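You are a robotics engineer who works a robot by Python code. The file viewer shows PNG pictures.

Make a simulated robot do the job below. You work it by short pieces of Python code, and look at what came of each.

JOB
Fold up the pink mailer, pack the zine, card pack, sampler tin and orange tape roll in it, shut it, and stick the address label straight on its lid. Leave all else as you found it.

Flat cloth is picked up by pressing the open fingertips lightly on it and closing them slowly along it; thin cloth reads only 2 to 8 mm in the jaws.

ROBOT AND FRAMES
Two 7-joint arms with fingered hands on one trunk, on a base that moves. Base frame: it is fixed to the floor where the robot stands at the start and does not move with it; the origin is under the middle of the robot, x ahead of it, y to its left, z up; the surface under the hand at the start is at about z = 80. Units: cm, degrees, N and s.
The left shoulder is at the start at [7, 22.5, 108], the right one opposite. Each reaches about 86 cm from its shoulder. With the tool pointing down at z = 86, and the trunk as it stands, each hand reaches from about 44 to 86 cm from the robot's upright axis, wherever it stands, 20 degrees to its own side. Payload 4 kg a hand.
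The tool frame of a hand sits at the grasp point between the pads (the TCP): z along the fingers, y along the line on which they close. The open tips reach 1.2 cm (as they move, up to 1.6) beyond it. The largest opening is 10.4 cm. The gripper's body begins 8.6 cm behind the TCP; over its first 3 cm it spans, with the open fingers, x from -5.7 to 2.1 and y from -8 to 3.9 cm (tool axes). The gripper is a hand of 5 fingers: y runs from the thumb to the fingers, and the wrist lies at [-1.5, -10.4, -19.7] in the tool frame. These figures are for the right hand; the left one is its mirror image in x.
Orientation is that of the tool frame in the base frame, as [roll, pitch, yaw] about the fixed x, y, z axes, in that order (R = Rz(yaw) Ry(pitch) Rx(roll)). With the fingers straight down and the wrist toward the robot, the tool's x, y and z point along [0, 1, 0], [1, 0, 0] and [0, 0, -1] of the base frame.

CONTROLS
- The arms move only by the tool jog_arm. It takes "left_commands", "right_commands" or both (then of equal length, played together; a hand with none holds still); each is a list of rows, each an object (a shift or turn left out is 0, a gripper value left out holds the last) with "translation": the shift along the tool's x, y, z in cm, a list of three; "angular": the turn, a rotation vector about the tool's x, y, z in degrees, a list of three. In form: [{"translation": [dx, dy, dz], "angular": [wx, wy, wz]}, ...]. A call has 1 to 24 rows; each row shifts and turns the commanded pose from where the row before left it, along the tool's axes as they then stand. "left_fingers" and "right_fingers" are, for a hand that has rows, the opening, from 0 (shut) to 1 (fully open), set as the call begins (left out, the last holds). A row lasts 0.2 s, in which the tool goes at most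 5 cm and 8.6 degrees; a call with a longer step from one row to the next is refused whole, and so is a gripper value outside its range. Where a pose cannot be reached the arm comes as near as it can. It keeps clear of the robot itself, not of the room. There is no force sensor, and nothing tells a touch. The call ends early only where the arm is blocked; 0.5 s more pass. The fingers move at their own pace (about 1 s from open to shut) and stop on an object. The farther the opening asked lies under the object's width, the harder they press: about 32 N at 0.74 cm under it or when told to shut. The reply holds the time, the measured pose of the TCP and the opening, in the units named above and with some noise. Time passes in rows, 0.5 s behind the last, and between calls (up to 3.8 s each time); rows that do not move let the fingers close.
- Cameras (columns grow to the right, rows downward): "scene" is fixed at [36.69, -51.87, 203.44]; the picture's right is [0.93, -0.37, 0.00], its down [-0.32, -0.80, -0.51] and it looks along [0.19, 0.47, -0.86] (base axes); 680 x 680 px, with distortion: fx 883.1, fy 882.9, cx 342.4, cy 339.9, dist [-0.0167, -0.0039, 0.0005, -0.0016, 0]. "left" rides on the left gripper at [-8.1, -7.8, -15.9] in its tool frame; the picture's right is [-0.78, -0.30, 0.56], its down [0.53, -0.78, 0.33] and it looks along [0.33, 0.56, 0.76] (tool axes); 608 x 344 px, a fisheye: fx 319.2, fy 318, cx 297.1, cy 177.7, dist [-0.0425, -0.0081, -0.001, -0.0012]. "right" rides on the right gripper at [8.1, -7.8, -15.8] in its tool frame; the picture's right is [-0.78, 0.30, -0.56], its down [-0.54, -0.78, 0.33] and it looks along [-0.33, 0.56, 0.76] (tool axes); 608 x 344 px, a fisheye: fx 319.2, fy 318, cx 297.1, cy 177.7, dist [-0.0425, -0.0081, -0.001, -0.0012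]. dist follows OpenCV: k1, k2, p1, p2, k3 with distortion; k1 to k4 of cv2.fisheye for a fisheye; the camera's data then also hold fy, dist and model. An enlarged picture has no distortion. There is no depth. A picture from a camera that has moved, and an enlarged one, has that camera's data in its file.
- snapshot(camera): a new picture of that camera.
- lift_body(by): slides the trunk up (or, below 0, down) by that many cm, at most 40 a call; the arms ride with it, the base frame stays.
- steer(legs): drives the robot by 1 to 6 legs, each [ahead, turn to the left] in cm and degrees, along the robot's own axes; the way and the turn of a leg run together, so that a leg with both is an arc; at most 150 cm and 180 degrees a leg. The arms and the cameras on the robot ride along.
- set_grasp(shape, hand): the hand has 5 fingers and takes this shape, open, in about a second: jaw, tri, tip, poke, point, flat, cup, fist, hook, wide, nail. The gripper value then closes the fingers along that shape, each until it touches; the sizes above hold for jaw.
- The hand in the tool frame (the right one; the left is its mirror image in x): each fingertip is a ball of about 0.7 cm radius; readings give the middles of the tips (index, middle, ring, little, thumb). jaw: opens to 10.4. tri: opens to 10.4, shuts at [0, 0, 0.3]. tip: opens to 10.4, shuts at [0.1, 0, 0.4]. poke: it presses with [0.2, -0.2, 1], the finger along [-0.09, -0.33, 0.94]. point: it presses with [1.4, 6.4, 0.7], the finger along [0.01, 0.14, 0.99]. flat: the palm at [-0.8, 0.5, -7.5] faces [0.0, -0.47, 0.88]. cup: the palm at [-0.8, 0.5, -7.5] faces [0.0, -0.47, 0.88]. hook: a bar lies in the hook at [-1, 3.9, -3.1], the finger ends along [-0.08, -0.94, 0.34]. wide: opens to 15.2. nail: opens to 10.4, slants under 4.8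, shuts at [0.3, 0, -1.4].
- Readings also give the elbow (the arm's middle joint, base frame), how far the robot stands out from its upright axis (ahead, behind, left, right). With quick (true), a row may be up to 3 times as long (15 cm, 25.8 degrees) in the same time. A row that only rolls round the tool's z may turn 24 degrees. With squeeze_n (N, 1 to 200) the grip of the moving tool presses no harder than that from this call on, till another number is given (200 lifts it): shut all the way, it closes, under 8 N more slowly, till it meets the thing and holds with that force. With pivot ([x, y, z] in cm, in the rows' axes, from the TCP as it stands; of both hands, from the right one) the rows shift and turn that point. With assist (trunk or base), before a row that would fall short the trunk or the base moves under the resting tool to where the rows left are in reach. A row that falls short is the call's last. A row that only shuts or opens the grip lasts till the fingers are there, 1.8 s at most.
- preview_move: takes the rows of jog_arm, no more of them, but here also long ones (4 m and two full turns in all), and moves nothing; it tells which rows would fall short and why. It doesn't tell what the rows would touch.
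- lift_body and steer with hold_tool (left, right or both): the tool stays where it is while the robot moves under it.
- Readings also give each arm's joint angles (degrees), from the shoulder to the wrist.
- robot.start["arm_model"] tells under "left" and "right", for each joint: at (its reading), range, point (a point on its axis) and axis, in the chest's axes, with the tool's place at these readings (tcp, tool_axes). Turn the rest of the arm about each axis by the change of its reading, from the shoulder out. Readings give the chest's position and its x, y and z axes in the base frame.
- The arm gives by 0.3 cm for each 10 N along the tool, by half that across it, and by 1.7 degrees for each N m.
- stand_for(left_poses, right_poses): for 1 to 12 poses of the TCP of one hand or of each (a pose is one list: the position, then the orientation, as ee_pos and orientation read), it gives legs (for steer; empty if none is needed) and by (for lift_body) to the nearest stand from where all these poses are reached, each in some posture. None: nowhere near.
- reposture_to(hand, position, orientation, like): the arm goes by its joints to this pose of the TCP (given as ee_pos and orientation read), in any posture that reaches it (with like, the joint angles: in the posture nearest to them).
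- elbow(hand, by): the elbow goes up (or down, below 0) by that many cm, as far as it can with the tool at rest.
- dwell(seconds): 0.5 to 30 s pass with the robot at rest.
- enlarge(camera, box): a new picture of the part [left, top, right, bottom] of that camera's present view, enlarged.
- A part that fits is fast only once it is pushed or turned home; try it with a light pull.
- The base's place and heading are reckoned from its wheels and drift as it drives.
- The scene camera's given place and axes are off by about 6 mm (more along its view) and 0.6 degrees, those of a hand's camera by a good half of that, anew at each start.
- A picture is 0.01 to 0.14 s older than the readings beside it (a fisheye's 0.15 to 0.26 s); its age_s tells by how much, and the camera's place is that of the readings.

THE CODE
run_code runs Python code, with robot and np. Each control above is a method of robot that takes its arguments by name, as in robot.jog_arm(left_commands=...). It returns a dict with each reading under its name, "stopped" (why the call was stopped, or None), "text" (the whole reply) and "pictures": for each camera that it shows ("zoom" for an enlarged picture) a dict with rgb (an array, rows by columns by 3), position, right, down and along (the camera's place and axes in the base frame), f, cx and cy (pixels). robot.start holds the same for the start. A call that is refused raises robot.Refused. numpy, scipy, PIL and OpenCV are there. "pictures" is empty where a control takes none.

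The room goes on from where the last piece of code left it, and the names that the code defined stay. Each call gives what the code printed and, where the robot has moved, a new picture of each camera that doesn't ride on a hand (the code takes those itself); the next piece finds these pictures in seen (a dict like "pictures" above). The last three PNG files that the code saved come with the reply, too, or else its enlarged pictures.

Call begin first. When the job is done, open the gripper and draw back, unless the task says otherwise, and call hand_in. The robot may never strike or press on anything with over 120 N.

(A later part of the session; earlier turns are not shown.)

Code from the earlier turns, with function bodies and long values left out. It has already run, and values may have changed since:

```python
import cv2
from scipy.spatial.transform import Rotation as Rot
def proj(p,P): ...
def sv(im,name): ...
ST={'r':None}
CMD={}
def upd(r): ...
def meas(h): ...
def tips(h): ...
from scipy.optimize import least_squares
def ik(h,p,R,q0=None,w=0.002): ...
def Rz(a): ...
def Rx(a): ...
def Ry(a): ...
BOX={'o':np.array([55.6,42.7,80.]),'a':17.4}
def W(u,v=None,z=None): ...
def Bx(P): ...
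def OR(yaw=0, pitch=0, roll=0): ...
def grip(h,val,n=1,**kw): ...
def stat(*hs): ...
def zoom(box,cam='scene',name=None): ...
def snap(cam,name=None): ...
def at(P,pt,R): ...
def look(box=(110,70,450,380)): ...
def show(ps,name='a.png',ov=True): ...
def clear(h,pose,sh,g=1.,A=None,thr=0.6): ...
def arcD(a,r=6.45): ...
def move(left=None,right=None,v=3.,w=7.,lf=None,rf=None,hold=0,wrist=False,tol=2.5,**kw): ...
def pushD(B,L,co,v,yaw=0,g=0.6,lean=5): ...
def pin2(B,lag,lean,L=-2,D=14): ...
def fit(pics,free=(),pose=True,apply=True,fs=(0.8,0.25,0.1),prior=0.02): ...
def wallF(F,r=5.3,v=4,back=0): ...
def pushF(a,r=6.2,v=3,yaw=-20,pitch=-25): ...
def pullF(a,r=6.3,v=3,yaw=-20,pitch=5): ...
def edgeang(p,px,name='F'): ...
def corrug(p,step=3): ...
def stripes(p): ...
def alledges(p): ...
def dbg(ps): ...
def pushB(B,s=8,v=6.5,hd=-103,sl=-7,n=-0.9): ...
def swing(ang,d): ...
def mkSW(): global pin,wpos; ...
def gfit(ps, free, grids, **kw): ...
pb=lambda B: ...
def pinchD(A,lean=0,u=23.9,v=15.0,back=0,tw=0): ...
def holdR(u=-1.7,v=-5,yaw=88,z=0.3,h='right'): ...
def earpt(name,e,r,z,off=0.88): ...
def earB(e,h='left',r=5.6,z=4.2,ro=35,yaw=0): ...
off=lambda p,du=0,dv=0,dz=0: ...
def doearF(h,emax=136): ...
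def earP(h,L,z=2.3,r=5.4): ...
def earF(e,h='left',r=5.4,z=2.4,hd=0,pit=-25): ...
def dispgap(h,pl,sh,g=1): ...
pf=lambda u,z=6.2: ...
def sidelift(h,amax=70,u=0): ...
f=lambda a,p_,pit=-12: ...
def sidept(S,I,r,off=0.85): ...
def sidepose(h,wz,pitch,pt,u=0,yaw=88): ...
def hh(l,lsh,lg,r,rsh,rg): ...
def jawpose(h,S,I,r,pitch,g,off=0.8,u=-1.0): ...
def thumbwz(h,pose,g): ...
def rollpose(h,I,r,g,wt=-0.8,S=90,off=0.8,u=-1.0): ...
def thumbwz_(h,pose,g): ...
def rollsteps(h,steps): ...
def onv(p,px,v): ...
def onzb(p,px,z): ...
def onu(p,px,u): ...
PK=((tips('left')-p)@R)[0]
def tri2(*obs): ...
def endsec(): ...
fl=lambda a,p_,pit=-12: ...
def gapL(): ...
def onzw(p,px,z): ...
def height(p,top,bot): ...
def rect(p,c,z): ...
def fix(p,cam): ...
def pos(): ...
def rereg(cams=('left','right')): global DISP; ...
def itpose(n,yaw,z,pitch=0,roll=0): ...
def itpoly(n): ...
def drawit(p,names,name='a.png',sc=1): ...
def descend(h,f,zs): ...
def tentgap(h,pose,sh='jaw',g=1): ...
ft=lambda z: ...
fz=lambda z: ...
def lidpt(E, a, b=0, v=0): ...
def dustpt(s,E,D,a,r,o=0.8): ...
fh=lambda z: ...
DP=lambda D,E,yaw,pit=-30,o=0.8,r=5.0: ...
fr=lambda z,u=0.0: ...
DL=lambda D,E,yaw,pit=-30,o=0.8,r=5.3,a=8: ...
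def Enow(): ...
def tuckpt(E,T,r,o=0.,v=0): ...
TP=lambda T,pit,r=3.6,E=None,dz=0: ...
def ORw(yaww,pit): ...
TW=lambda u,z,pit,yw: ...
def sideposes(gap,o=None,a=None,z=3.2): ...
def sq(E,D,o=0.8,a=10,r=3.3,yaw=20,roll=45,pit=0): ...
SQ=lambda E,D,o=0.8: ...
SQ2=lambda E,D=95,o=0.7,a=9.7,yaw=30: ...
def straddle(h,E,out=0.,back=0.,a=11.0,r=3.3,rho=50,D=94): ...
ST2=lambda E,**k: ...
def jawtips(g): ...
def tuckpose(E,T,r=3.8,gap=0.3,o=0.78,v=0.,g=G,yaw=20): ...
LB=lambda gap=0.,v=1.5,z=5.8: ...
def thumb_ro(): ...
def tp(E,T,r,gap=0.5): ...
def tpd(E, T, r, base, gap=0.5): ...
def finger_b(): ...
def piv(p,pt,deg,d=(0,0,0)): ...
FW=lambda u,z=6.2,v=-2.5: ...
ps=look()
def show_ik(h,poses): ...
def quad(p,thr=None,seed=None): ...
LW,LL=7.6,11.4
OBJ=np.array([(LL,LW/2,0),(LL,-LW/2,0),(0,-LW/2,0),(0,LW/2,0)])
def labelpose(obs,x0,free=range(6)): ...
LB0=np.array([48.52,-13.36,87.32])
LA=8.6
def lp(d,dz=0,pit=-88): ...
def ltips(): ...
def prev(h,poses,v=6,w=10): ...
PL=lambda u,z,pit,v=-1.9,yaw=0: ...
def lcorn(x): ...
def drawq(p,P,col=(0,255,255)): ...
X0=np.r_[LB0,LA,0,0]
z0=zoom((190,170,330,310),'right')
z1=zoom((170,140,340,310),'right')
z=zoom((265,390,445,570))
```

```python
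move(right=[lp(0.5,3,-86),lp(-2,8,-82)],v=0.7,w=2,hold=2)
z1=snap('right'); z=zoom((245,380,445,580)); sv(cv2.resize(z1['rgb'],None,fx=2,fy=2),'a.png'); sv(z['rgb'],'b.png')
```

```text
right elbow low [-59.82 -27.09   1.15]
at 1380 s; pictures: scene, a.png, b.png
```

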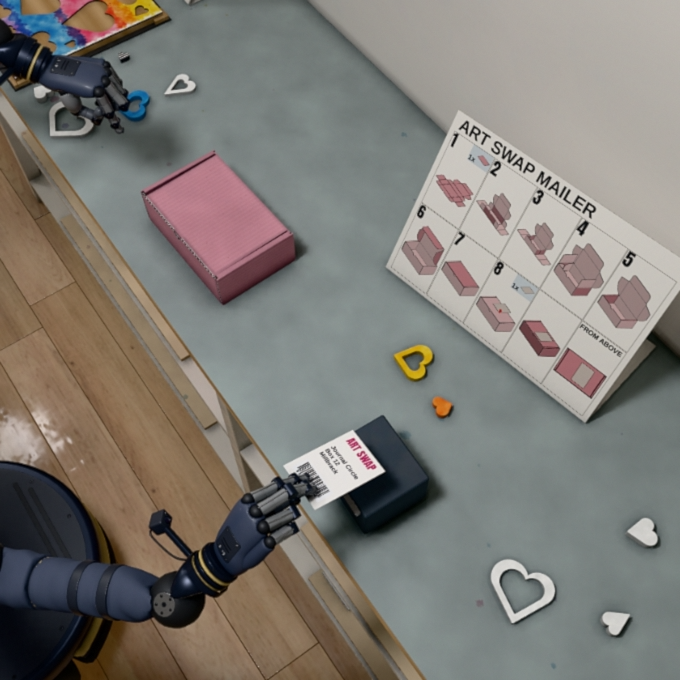

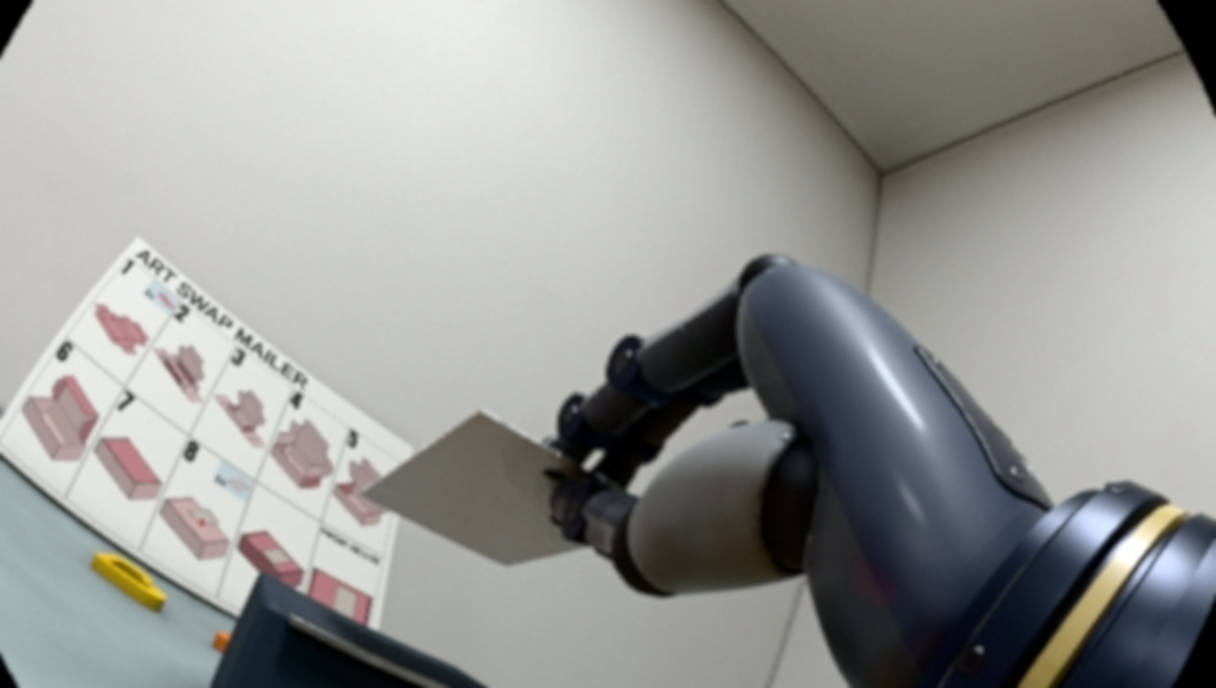

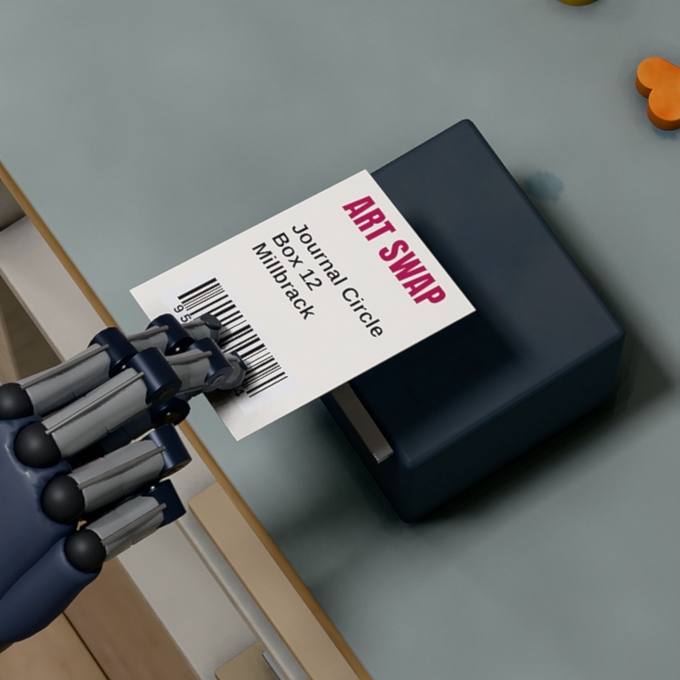

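```python
qs=np.array([(366,169),(476,310),(237,441),(130,291)],float)
qr=np.array([(363/2,495/2),(508/2,566/2),(np.nan,np.nan),(481/2,411/2)])
x,e=labelpose([(z,qs),(z1,qr)],np.r_[LB0+[-3,0,8],8.6,8,0]); print(np.round(x,2),e)
print(labelpose([(z,qs)],x))
def inhand(x):
    p,R=meas('right'); Rl=Rz(x[3])@Ry(x[4])@Rx(x[5]); return R.T@(x[:3]-p),R.T@Rl
tl,Rl=inhand(x); print(np.round(tl,2),np.round(Rl,3))
move(right=[PL(-16,17,-78,v=-28),PL(-5,16,-75)],v=2,w=4,hold=2); stat()
ps=look(); show(ps,'b.png',ov=False)
```

```text
[ 45.25 -13.91  95.32   9.71  12.02  -1.76] 0.2082937909968899
(array([ 45.21, -14.15,  95.51,   9.84,  11.9 ,  -2.82]), np.float64(0.011606290243866191))
[-0.03 -0.08 -0.91] [[ 0.02  1.    0.04]
 [-0.08 -0.03  1.  ]
 [ 1.   -0.03  0.08]]
Traceback (most recent call last):
  File "code255", line 9, in <module>
    move(right=[PL(-16,17,-78,v=-28),PL(-5,16,-75)],v=2,w=4,hold=2); stat()
    ~~~~^^^^^^^^^^^^^^^^^^^^^^^^^^^^^^^^^^^^^^^^^^^^^^^^^^^^^^^^^^^
  File "code56", line 20, in move
    if 'every row is in reach' not in pv['text']: raise RuntimeError(pv['text'])
                                                  ^^^^^^^^^^^^^^^^^^^^^^^^^^^^^^
RuntimeError: right hand would fall short: row 17, 18, 19, 20, 21, 22, 23, 24 (row 17: the arm would meet the robot's body; short by 1.9 cm and 0.0 degrees; another posture of the arm reaches the last pose; with assist the robot looks for a place from which the rows are in reach)
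right fingertips at the last pose, as now bent (base frame): [[47.5, 37.6, 96.4], [48.0, 35.8, 96.5], [41.6, 32.6, 97.3], [41.4, 31.3, 97.4], [47.3, 36.6, 95.4]]
at 1380 s; pictures: scene
```

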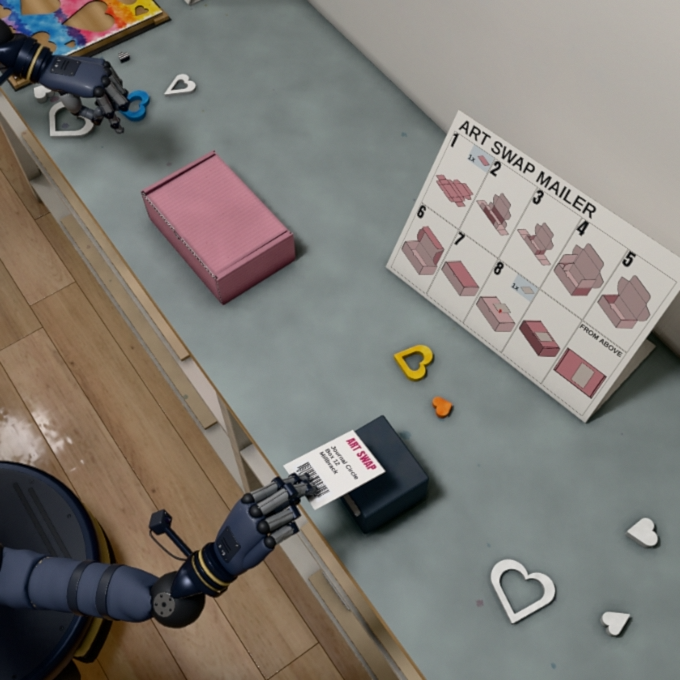

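```python
move(right=[PL(-10,17,-74,v=-30)],v=2,w=4); stat('right')
r=upd(robot.elbow(hand='right',by=5)); stat('right')
print(prev('right',[PL(-5,16,-74),PL(-4.2,10.8,-72),PL(-9,11,-70)]))
```

```text
right elbow low [-61.7  -36.14   3.34]
right tri w 0.0 tcp [-10.31 -30.14  16.94] y [ 0.28 -0.    0.96] z [ 0.96 -0.   -0.28] q [4.7, 22.4, -5.5, 109.2, 108.9, 9.5, -88.2] elb [-62. -36.   3.]
   idx [ -9.75 -29.27  17.28] mid [ -9.72 -31.05  17.42] thb [-10.26 -30.11  16.4 ]
right tri w 0.0 tcp [-10.32 -30.17  16.93] y [ 0.28 -0.    0.96] z [ 0.96 -0.   -0.28] q [9.4, 39.4, -21.6, 109.3, 104.8, 27.4, -71.2] elb [-61. -44.   8.]
   idx [ -9.69 -29.32  17.31] mid [ -9.73 -31.07  17.41] thb [-10.14 -30.19  16.4 ]
every row is in reach
right fingertips at the last pose, as now bent (base frame): [[43.7, 36.5, 91.3], [44.1, 34.9, 91.4], [37.8, 31.6, 92.9], [37.6, 30.4, 93.0], [43.4, 35.6, 90.4]]
at 1384 s; pictures: scene
```

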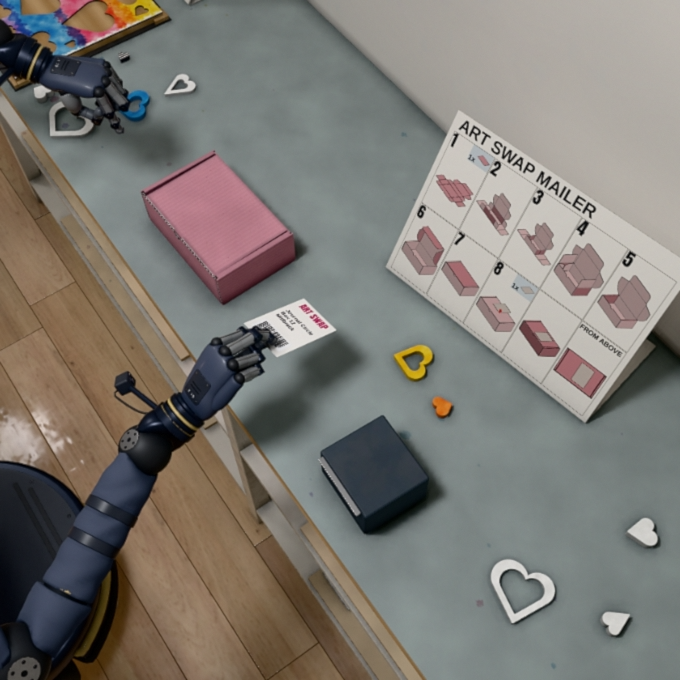

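```python
LP=lambda u,v,z:at((u,v,z),PK,OR(-62,-28))
for p in(LP(3,12,14),LP(4.3,-1.5,8.5),LP(-4,-5,8)): print(ik('left',*p))
move(right=[PL(-4.8,15,-74)],left=[LP(3,11,14)],v=2,w=4,hold=2); stat()
ps=look(); show(ps,'b.png',ov=True)
```

```text
(array([ 77.71,  33.61, -76.35,  49.25, -44.57,  48.91, 111.47]), np.float64(0.0023830565117728152))
(array([ 74.08,  15.6 , -76.29,  38.39, -48.56,  40.24, 111.29]), np.float64(0.0036163589198048504))
(array([ 75.29,  27.52, -88.47,  71.46, -61.52,  21.06, 136.45]), np.float64(0.0011781611326219224))
right elbow low [-49.49 -24.7    4.91]
left poke w 0.0 tcp [ 2.93 11.1  14.37] y [ 0.41 -0.78  0.47] z [ 0.22 -0.42 -0.88] q [78.1, 33.0, -77.6, 50.1, -44.1, 47.4, 112.0] elb [-34.  36.  28.]
   idx [ 2.75 10.87 14.02] mid [ 2.49 13.76 18.38] thb [ 1.36 12.85 17.86]
right tri w 0.0 tcp [-5.08 -2.19 14.98] y [0.28 0.   0.96] z [ 0.96 -0.   -0.28] q [27.2, 3.2, -46.4, 86.9, 95.6, 43.3, -87.6] elb [-49. -25.   5.]
   idx [-4.54 -1.3  15.46] mid [-4.48 -3.09 15.46] thb [-4.92 -2.31 14.45]
at 1388 s; pictures: scene, b.png
```

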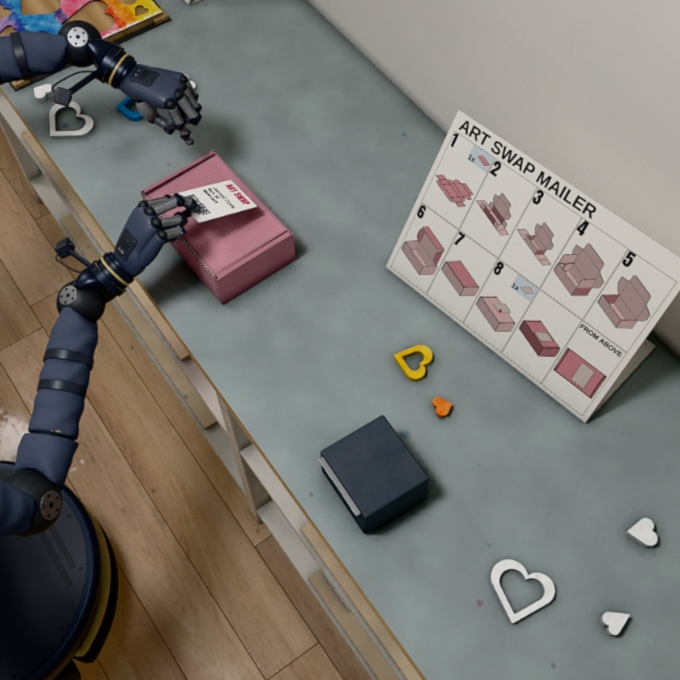

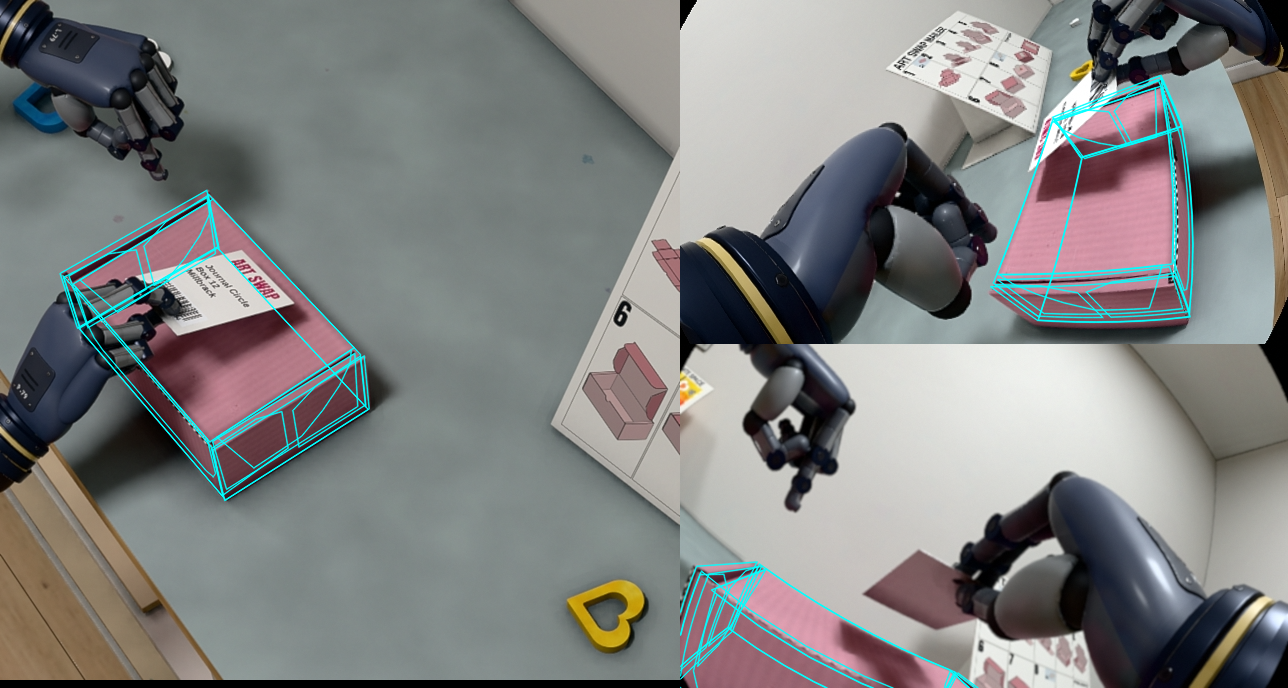

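```python
zs=zoom((135,143,305,313)); sv(zs['rgb'],'a.png')
zl=zoom((330,60,460,190),'left'); sv(zl['rgb'],'b.png')
zr=zoom((165,175,305,315),'right'); sv(zr['rgb'],'c.png')
```

```text
at 1388 s; pictures: a.png, b.png, c.png
```

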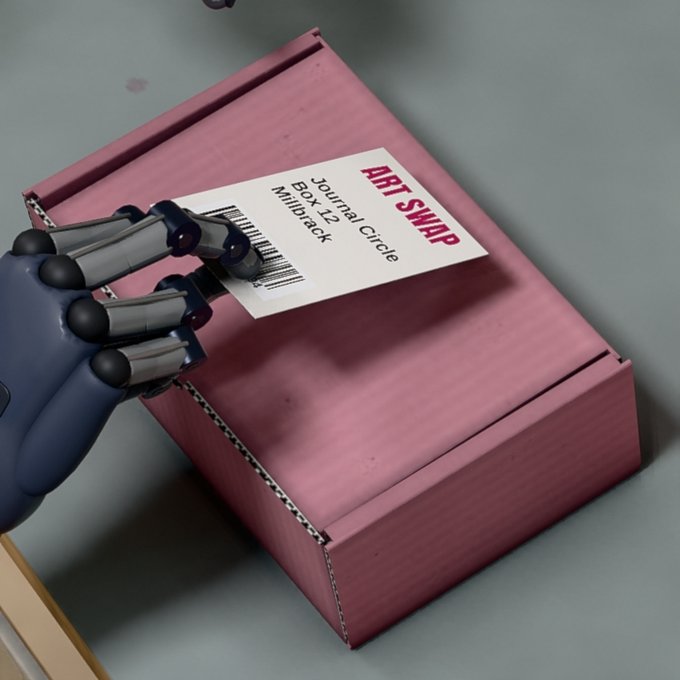

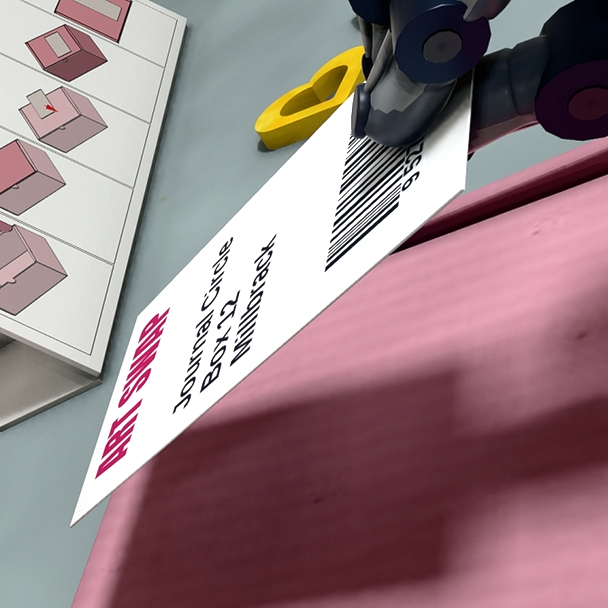

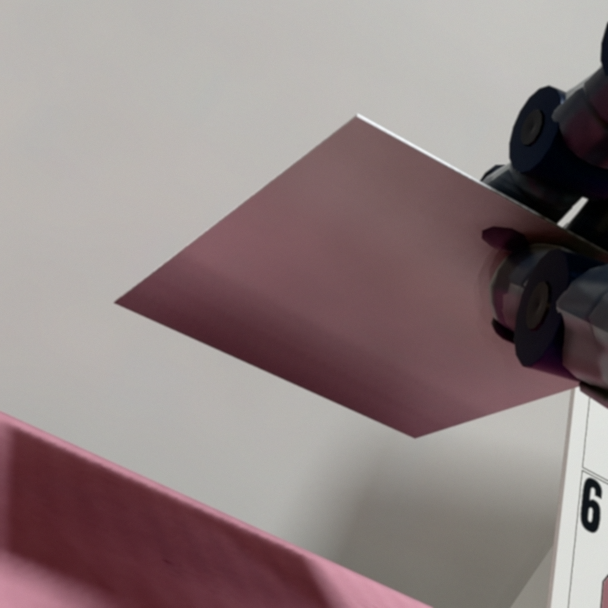

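```python
nan=np.nan
# box corners in the scene zoom
BP=np.array([(-7.55,11.72,7.6),(7.55,11.72,7.6),(7.55,-11.72,7.6),(-7.55,-11.72,7.6),(-7.55,-11.72,0),(7.55,-11.72,0)])
bq=np.array([(23,192),(317,27),(632,363),(329,550),(351,649),(641,466)],float)
def rb(x): return (proj(zs,np.array([x[0],x[1],80.03+x[3]])+BP@Rz(x[2]).T)-bq).ravel()
s=least_squares(rb,[52,40,14,0]); print('box scene',np.round(s.x,2),np.round(s.fun,1)); print(BOX)
for px in bq[:4]: print(onzb(zs,px,7.6))
qs=np.array([(385,147),(489,254),(254,319),(nan,nan)],float)
ql=np.array([(69,526),(137,314),(nan,nan),(466,189)],float)
qr=np.array([(113,302),(415,437),(nan,nan),(357,114)],float)
p,R=meas('right'); Rw=R@Rl; x0=np.r_[p+R@tl,Rot.from_matrix(Rw).as_euler('ZYX',degrees=True)]; print('pred',np.round(x0,2))
for nm,ob in(('all',[(zs,qs),(zl,ql),(zr,qr)]),('s',[(zs,qs)]),('l',[(zl,ql)]),('r',[(zr,qr)])):
    x,e=labelpose(ob,x0); print(nm,np.round(x,2),round(e,2),np.round(Bx(lcorn(x).mean(0)),2))
```

```text
box scene [52.09 39.87 13.88 -0.21] [ 0.2  0.2 -0.1  0.2 -0.7 -1.8 -0.7 -1.8  1.   1.2  0.3  2.2]
{'o': array([51.92, 39.8 , 80.03]), 'a': np.float64(14.127461569379063)}
[-7.39 11.62  7.6 ]
[ 7.7  11.55  7.6 ]
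[  7.56 -11.95   7.6 ]
[ -7.51 -11.89   7.6 ]
pred [46.66 36.19 95.18 15.43 20.52 -1.66]
all [46.88 36.48 94.88 13.68 21.13 -2.2 ] 0.26 [-0.38 -2.03 12.8 ]
s [46.82 36.33 95.05 13.1  20.77 -2.49] 0.0 [-0.47 -2.22 13.  ]
l [46.63 36.93 95.   13.68 21.16 -2.63] 0.0 [-0.52 -1.54 12.92]
r [46.61 36.39 95.07 13.68 21.63 -2.76] 0.0 [-0.69 -2.06 12.94]
at 1388 s; pictures: none, as the robot has not moved
```

```python
BOX['o']=np.array([52.05,39.83,80.03]); BOX['a']=13.9
xl=np.array([46.75,36.42,94.98,13.55,21.1,-2.45])
Rw=Rz(xl[3])@Ry(xl[4])@Rx(xl[5]); pc,Rc=CMD['right']; TL,RL=Rc.T@(xl[:3]-pc),Rc.T@Rw   # label in the commanded tool frame
def LPOSE(zf,tilt=19.5,uf=5.65,v=-1.9,yaw=0,roll=0):
    Rw=Rz(BOX['a']+yaw)@Ry(tilt)@Rx(roll); R=Rw@RL.T; near=W(uf,v,zf)-Rw@np.array([LL,0,0]); return (near-R@TL,R)
for zf in(8.5,7.6): print(clear('right',LPOSE(zf),'tri',0.0,thr=1.5))
move(right=[LPOSE(8.6)],v=0.5,w=1.5,hold=2); stat('right')
zs=zoom((135,143,305,313)); zl=zoom((335,75,505,245),'left'); sv(zs['rgb'],'a.png'); sv(zl['rgb'],'b.png')
```

```text
{}
{'F:thb': 1.1}
right off by [-0.05 -0.36 -0.29] 0.3
right elbow low [-48.5  -24.42   5.46]
right tri w 0.0 tcp [-4.44 -2.16 12.32] y [ 0.25 -0.03  0.97] z [ 0.97  0.01 -0.25] q [28.8, 3.1, -49.5, 79.8, 89.0, 47.4, -75.8] elb [-48. -24.   5.]
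   idx [-3.9  -1.29 12.84] mid [-3.86 -3.08 12.79] thb [-4.27 -2.26 11.79]
at 1390 s; pictures: scene, a.png, b.png
```

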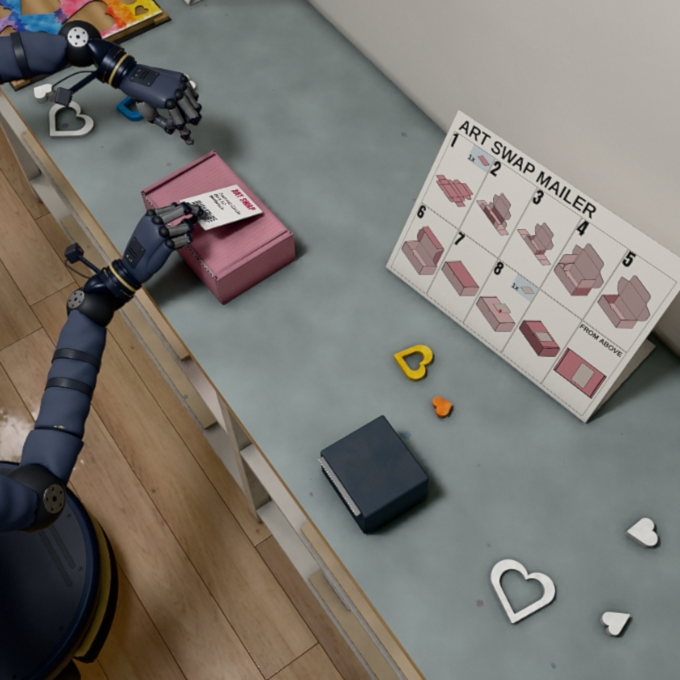

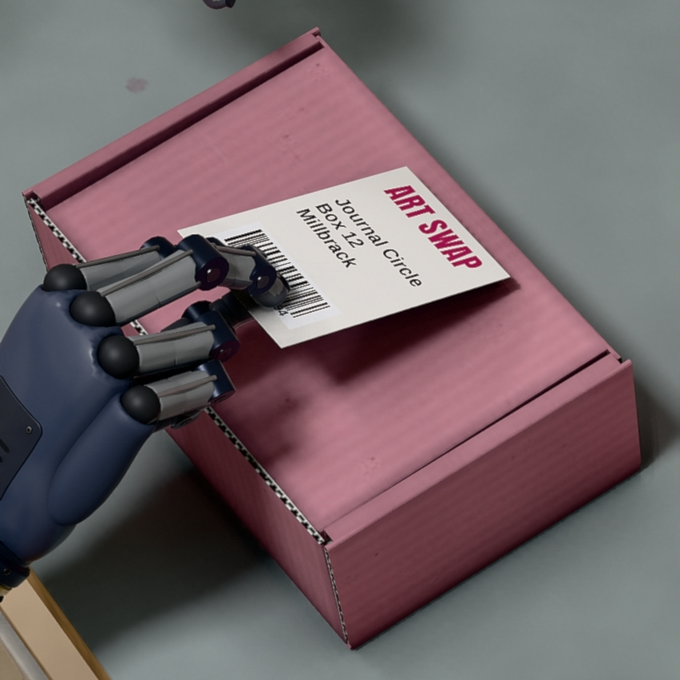

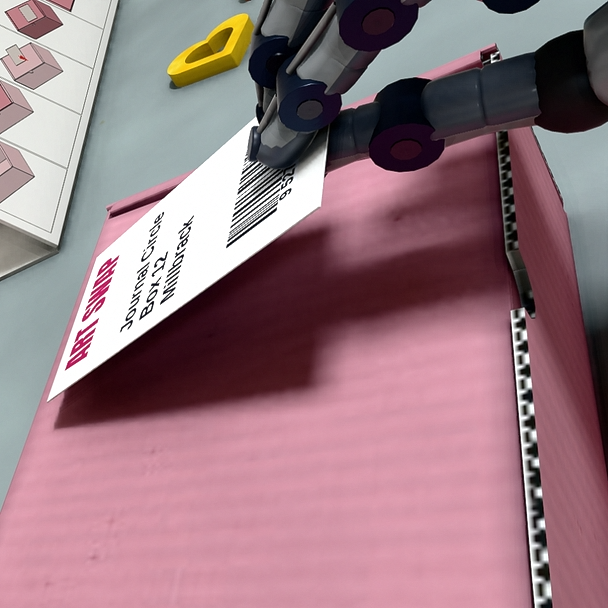

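```python
qs=np.array([(407,166),(511,277),(280,348),(178,231)],float)
ql=np.array([(47,402),(106,247),(nan,nan),(322,206)],float)
x0=np.r_[W(-5.1,-1.9,12.4),13.9,19.5,0]
for nm,ob in(('all',[(zs,qs),(zl,ql)]),('s',[(zs,qs)]),('l',[(zl,ql)])):
    x,e=labelpose(ob,x0); print(nm,np.round(x,2),round(e,2),np.round(Bx(lcorn(x)),2).tolist())
print('IP',onv(zl,(406,150),-1.3),'IP bottom',onv(zl,(406,173),-1.3),'MCP',onv(zl,(575,132),-1.5),'link',onv(zl,(500,128),-1.6),'rim',onv(zl,(516,310),1.0),onu(zl,(516,310),-7.45))
```

```text
all [47.64 36.83 92.32 13.35 19.52 -0.42] 0.22 [[5.77, 1.84, 8.45], [5.72, -5.76, 8.51], [-5.03, -5.65, 12.32], [-4.97, 1.95, 12.26]]
s [47.6  36.41 92.82 13.59 19.5  -0.33] 0.02 [[5.62, 1.49, 8.96], [5.59, -6.11, 9.01], [-5.15, -6.05, 12.81], [-5.13, 1.55, 12.77]]
l [46.5  38.24 93.48 10.62 21.51 -1.21] 0.0 [[5.01, 2.98, 9.19], [4.63, -4.61, 9.34], [-5.96, -4.01, 13.52], [-5.58, 3.58, 13.37]]
IP [-6.29 -1.3  10.92] IP bottom [-6.05 -1.3  10.25] MCP [-9.51 -1.5   9.64] link [-8.21 -1.6  10.4 ] rim [-7.39  1.    6.77] [-7.45  1.3   7.05]
at 1390 s; pictures: none, as the robot has not moved
```

```python
ims=[]
for zf in(8.15,7.85):
    move(right=[LPOSE(zf,15,yaw=0.35,roll=0.3,uf=5.6)],v=0.25,w=1,hold=2)
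    zl=zoom((335,95,505,265),'left'); ims.append(zl['rgb'])
sv(np.hstack(ims),'b.png'); zs=zoom((135,143,305,313)); sv(zs['rgb'],'a.png')
```

```text
right elbow low [-48.31 -25.24   5.58]
right elbow low [-48.18 -24.55   5.54]
at 1392 s; pictures: scene, b.png, a.png
```

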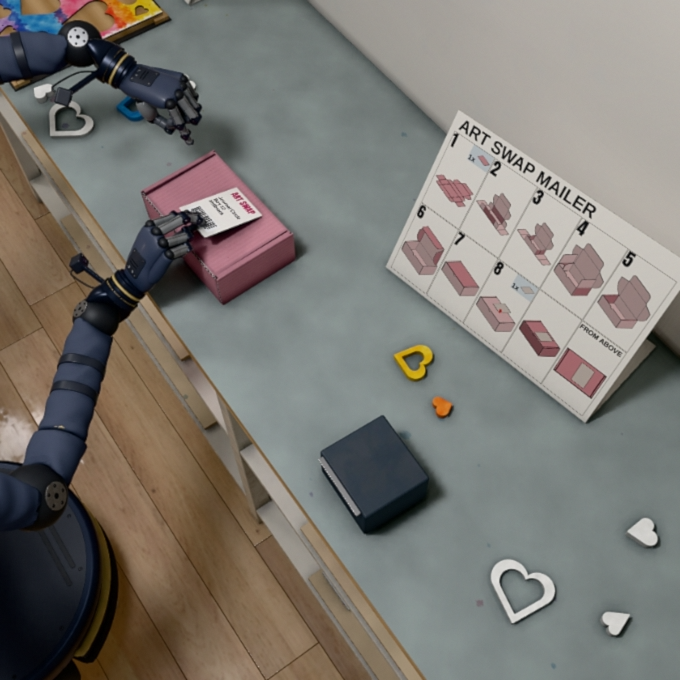

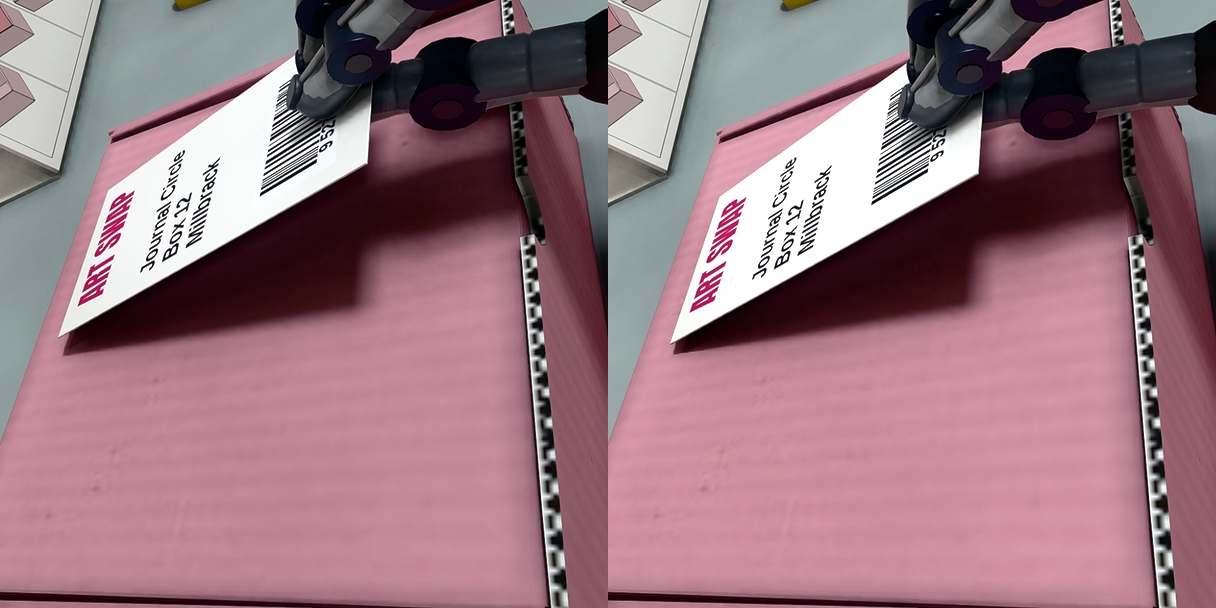

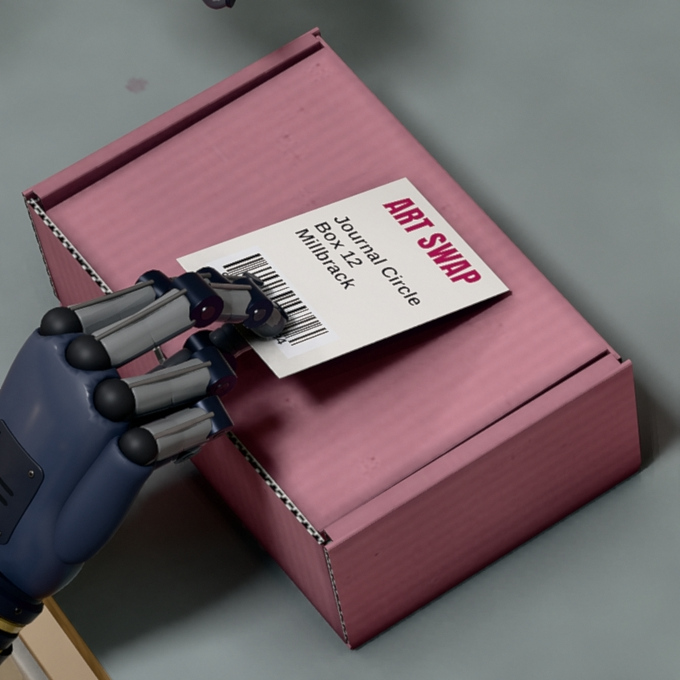

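```python
qs=np.array([(407,177),(511,291),(279,378),(176,259)],float)
x,e=labelpose([(zs,qs)],np.r_[W(-5.4,-1.9,10.8),13.9,15,0]); print(np.round(x,2),round(e,2),[onzb(zs,q,7.8) for q in qs[:2]])
dy=13.88-x[3]; print(dy)
move(right=[LPOSE(7.45,15,yaw=0.35+np.clip(dy,-1,1)*0.7,roll=0.3,uf=5.65)],v=0.15,w=1,hold=2)
zl=zoom((335,95,505,265),'left'); sv(zl['rgb'],'b.png'); zs=zoom((135,143,305,313)); sv(zs['rgb'],'a.png')
```

```text
[47.16 35.74 91.97 13.96 15.5   0.8 ] 0.02 [array([5.72, 1.91, 7.8 ]), array([ 5.65, -5.88,  7.8 ])]
-0.08445857182004168
right elbow low [-48.41 -24.75   5.72]
at 1394 s; pictures: scene, b.png, a.png
```

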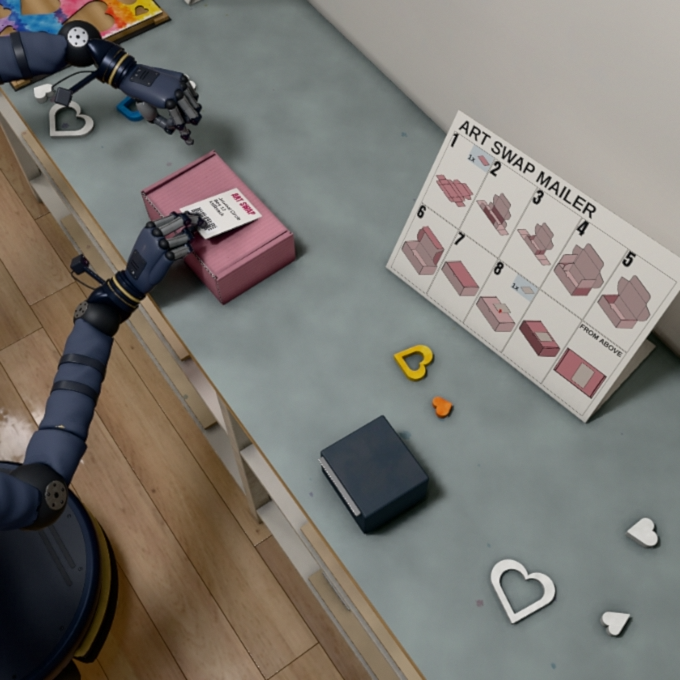

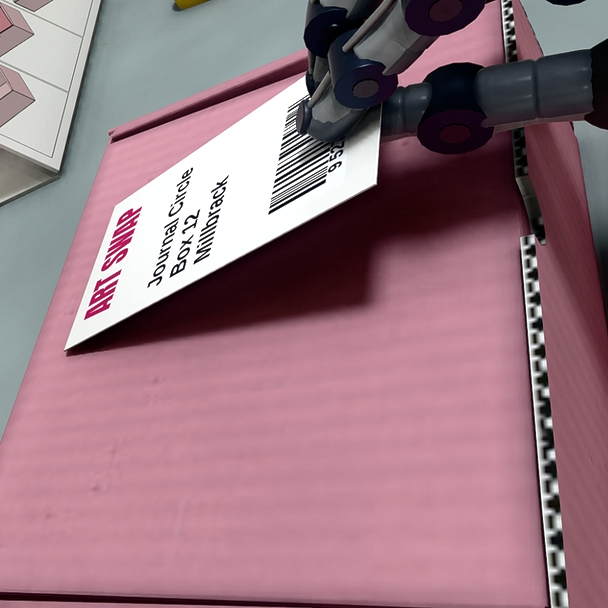

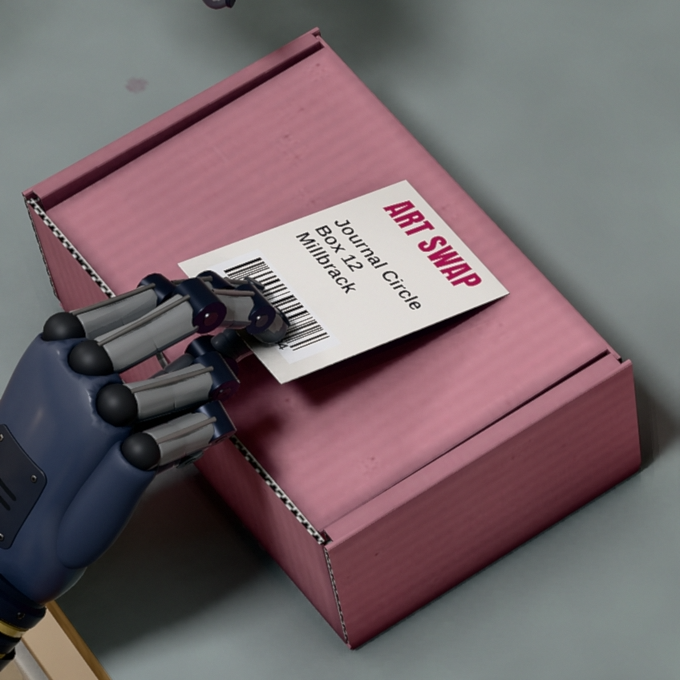

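```python
print(hh(LP(5.0,-1.9,8.5),'poke',1,CMD['right'],'tri',0.1),clear('left',LP(5.0,-1.9,8.6),'poke',1,thr=1))
move(left=[LP(5.0,-1.7,12),LP(5.0,-1.7,9.6)],v=1.2,hold=2); print(np.round(Bx(tips('left'))[0],2))
zs=zoom((135,143,305,313)); sv(zs['rgb'],'a.png'); zr=snap('right'); sv(cv2.resize(zr['rgb'],None,fx=2,fy=2),'b.png'); zl=zoom((240,150,430,340),'left'); sv(zl['rgb'],'c.png')
```

```text
5.0 {'L:idxT': 0.3}
[ 4.83 -1.71  9.67]
at 1397 s; pictures: scene, a.png, b.png, c.png
```

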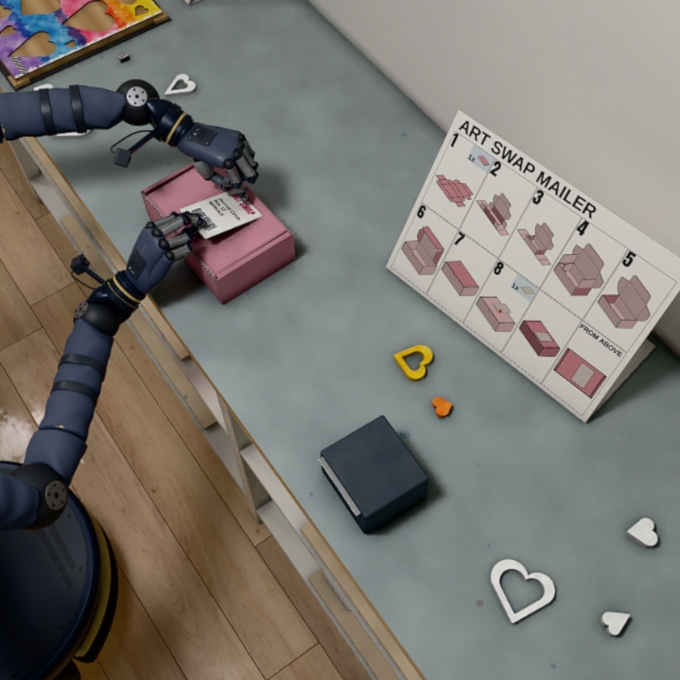

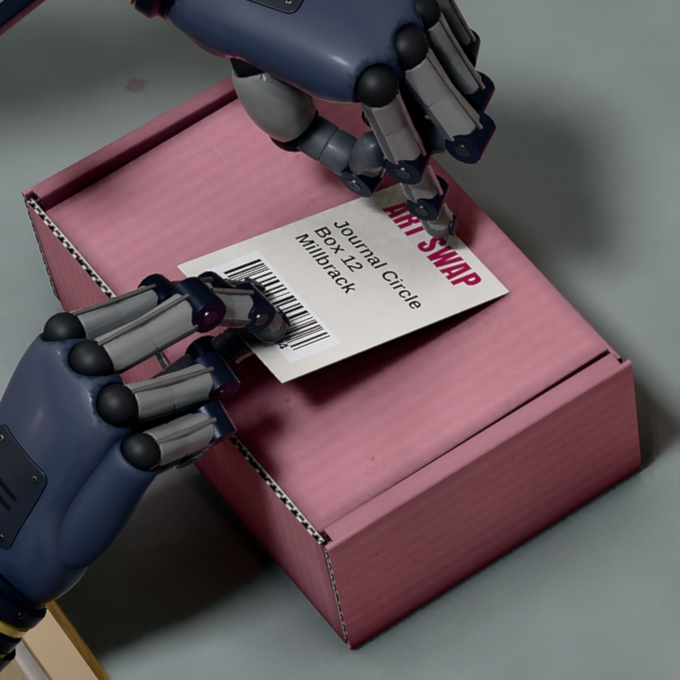

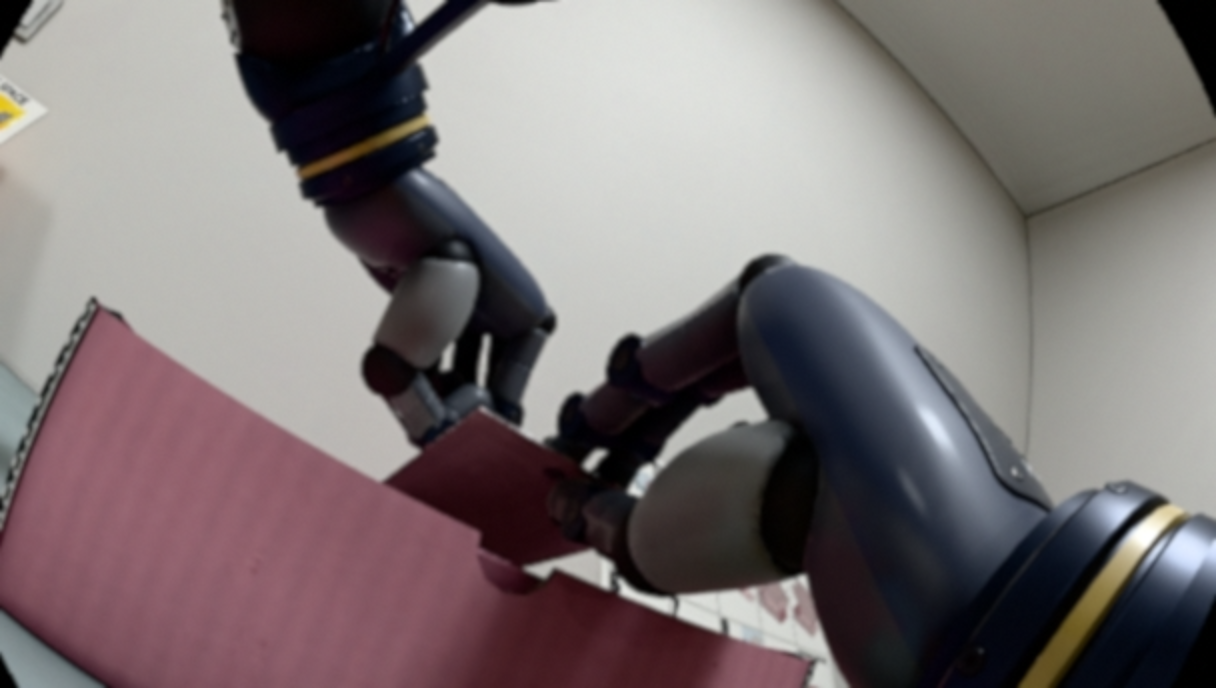

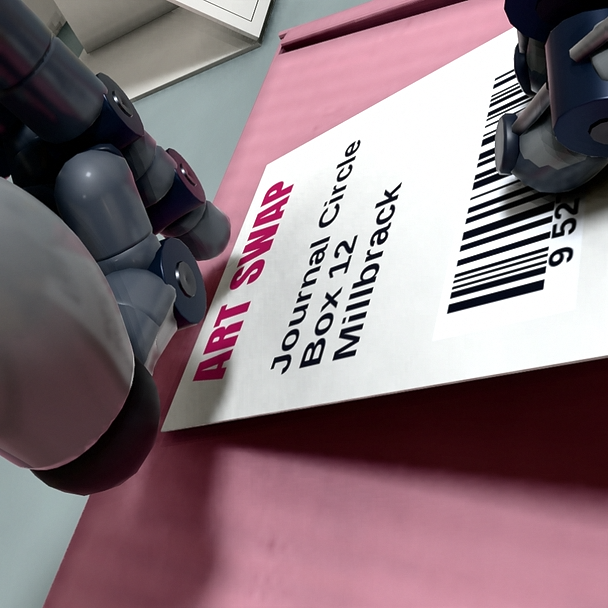

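```python
print(onzb(zl,(163,431),7.65),onzb(zl,(268,164),7.65),tri2((zl,(205,233)),(zs,(440,220))))
ims=[]
for z_ in(9.0,8.7,8.45,8.25):
    move(left=[LP(4.9,-1.8,z_)],v=0.15,hold=2); print(z_,np.round(Bx(tips('left'))[0],2),np.round(Bx(meas('left')[0]),2))
    ims.append(zoom((270,190,350,270),'left')['rgb'][::2,::2])
sv(np.hstack(ims),'a.png')
```

```text
[5.47 2.42 7.65] [ 5.43 -5.08  7.65] (array([ 5.01, -1.81,  9.03]), [0.01, 0.01])
9.0 [ 4.7  -1.88  9.11] [ 4.88 -1.65  9.47]
8.7 [ 4.55 -1.88  8.72] [ 4.73 -1.65  9.08]
8.45 [ 4.91 -1.98  8.6 ] [ 4.98 -1.64  8.78]
8.25 [ 4.88 -2.04  8.66] [ 4.94 -1.71  8.84]
at 1402 s; pictures: scene, a.png
```

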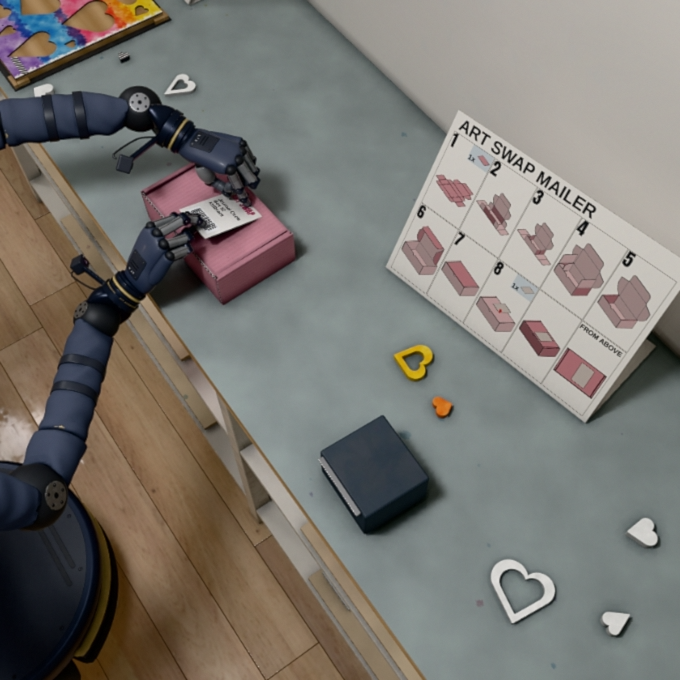

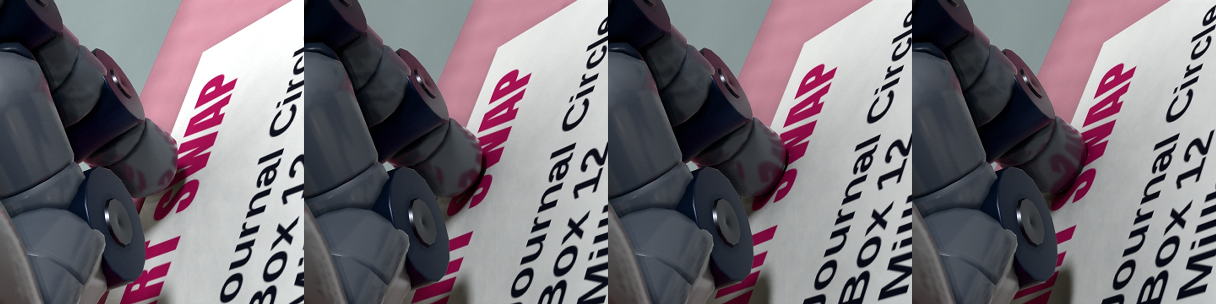

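```python
p0=CMD['right']
move(right=[off(p0,0,0,0.35)],v=0.12,rf=0.07,hold=3,squeeze_n=200); print(np.round(Bx(tips('right'))[[0,1,4]],2).tolist())
za=zoom((135,143,305,313))
move(right=[off(p0,-1.2,0,0.5),off(p0,-3.2,0,0.9)],v=0.2,hold=2); print(np.round(Bx(tips('right'))[[0,1,4]],2).tolist())
zs=zoom((135,143,305,313)); sv(np.hstack([za['rgb'],zs['rgb']]),'a.png'); sv(cv2.resize(snap('left')['rgb'],None,fx=2,fy=2),'b.png')
```

```text
right elbow low [-48.41 -24.75   5.72]
[[-4.08, -1.04, 11.83], [-4.13, -2.87, 11.62], [-4.52, -2.0, 9.94]]
right elbow low [-50.47 -25.81   4.25]
[[-7.33, -1.08, 12.43], [-7.45, -2.96, 12.36], [-7.84, -1.97, 10.27]]
at 1408 s; pictures: scene, a.png, b.png
```

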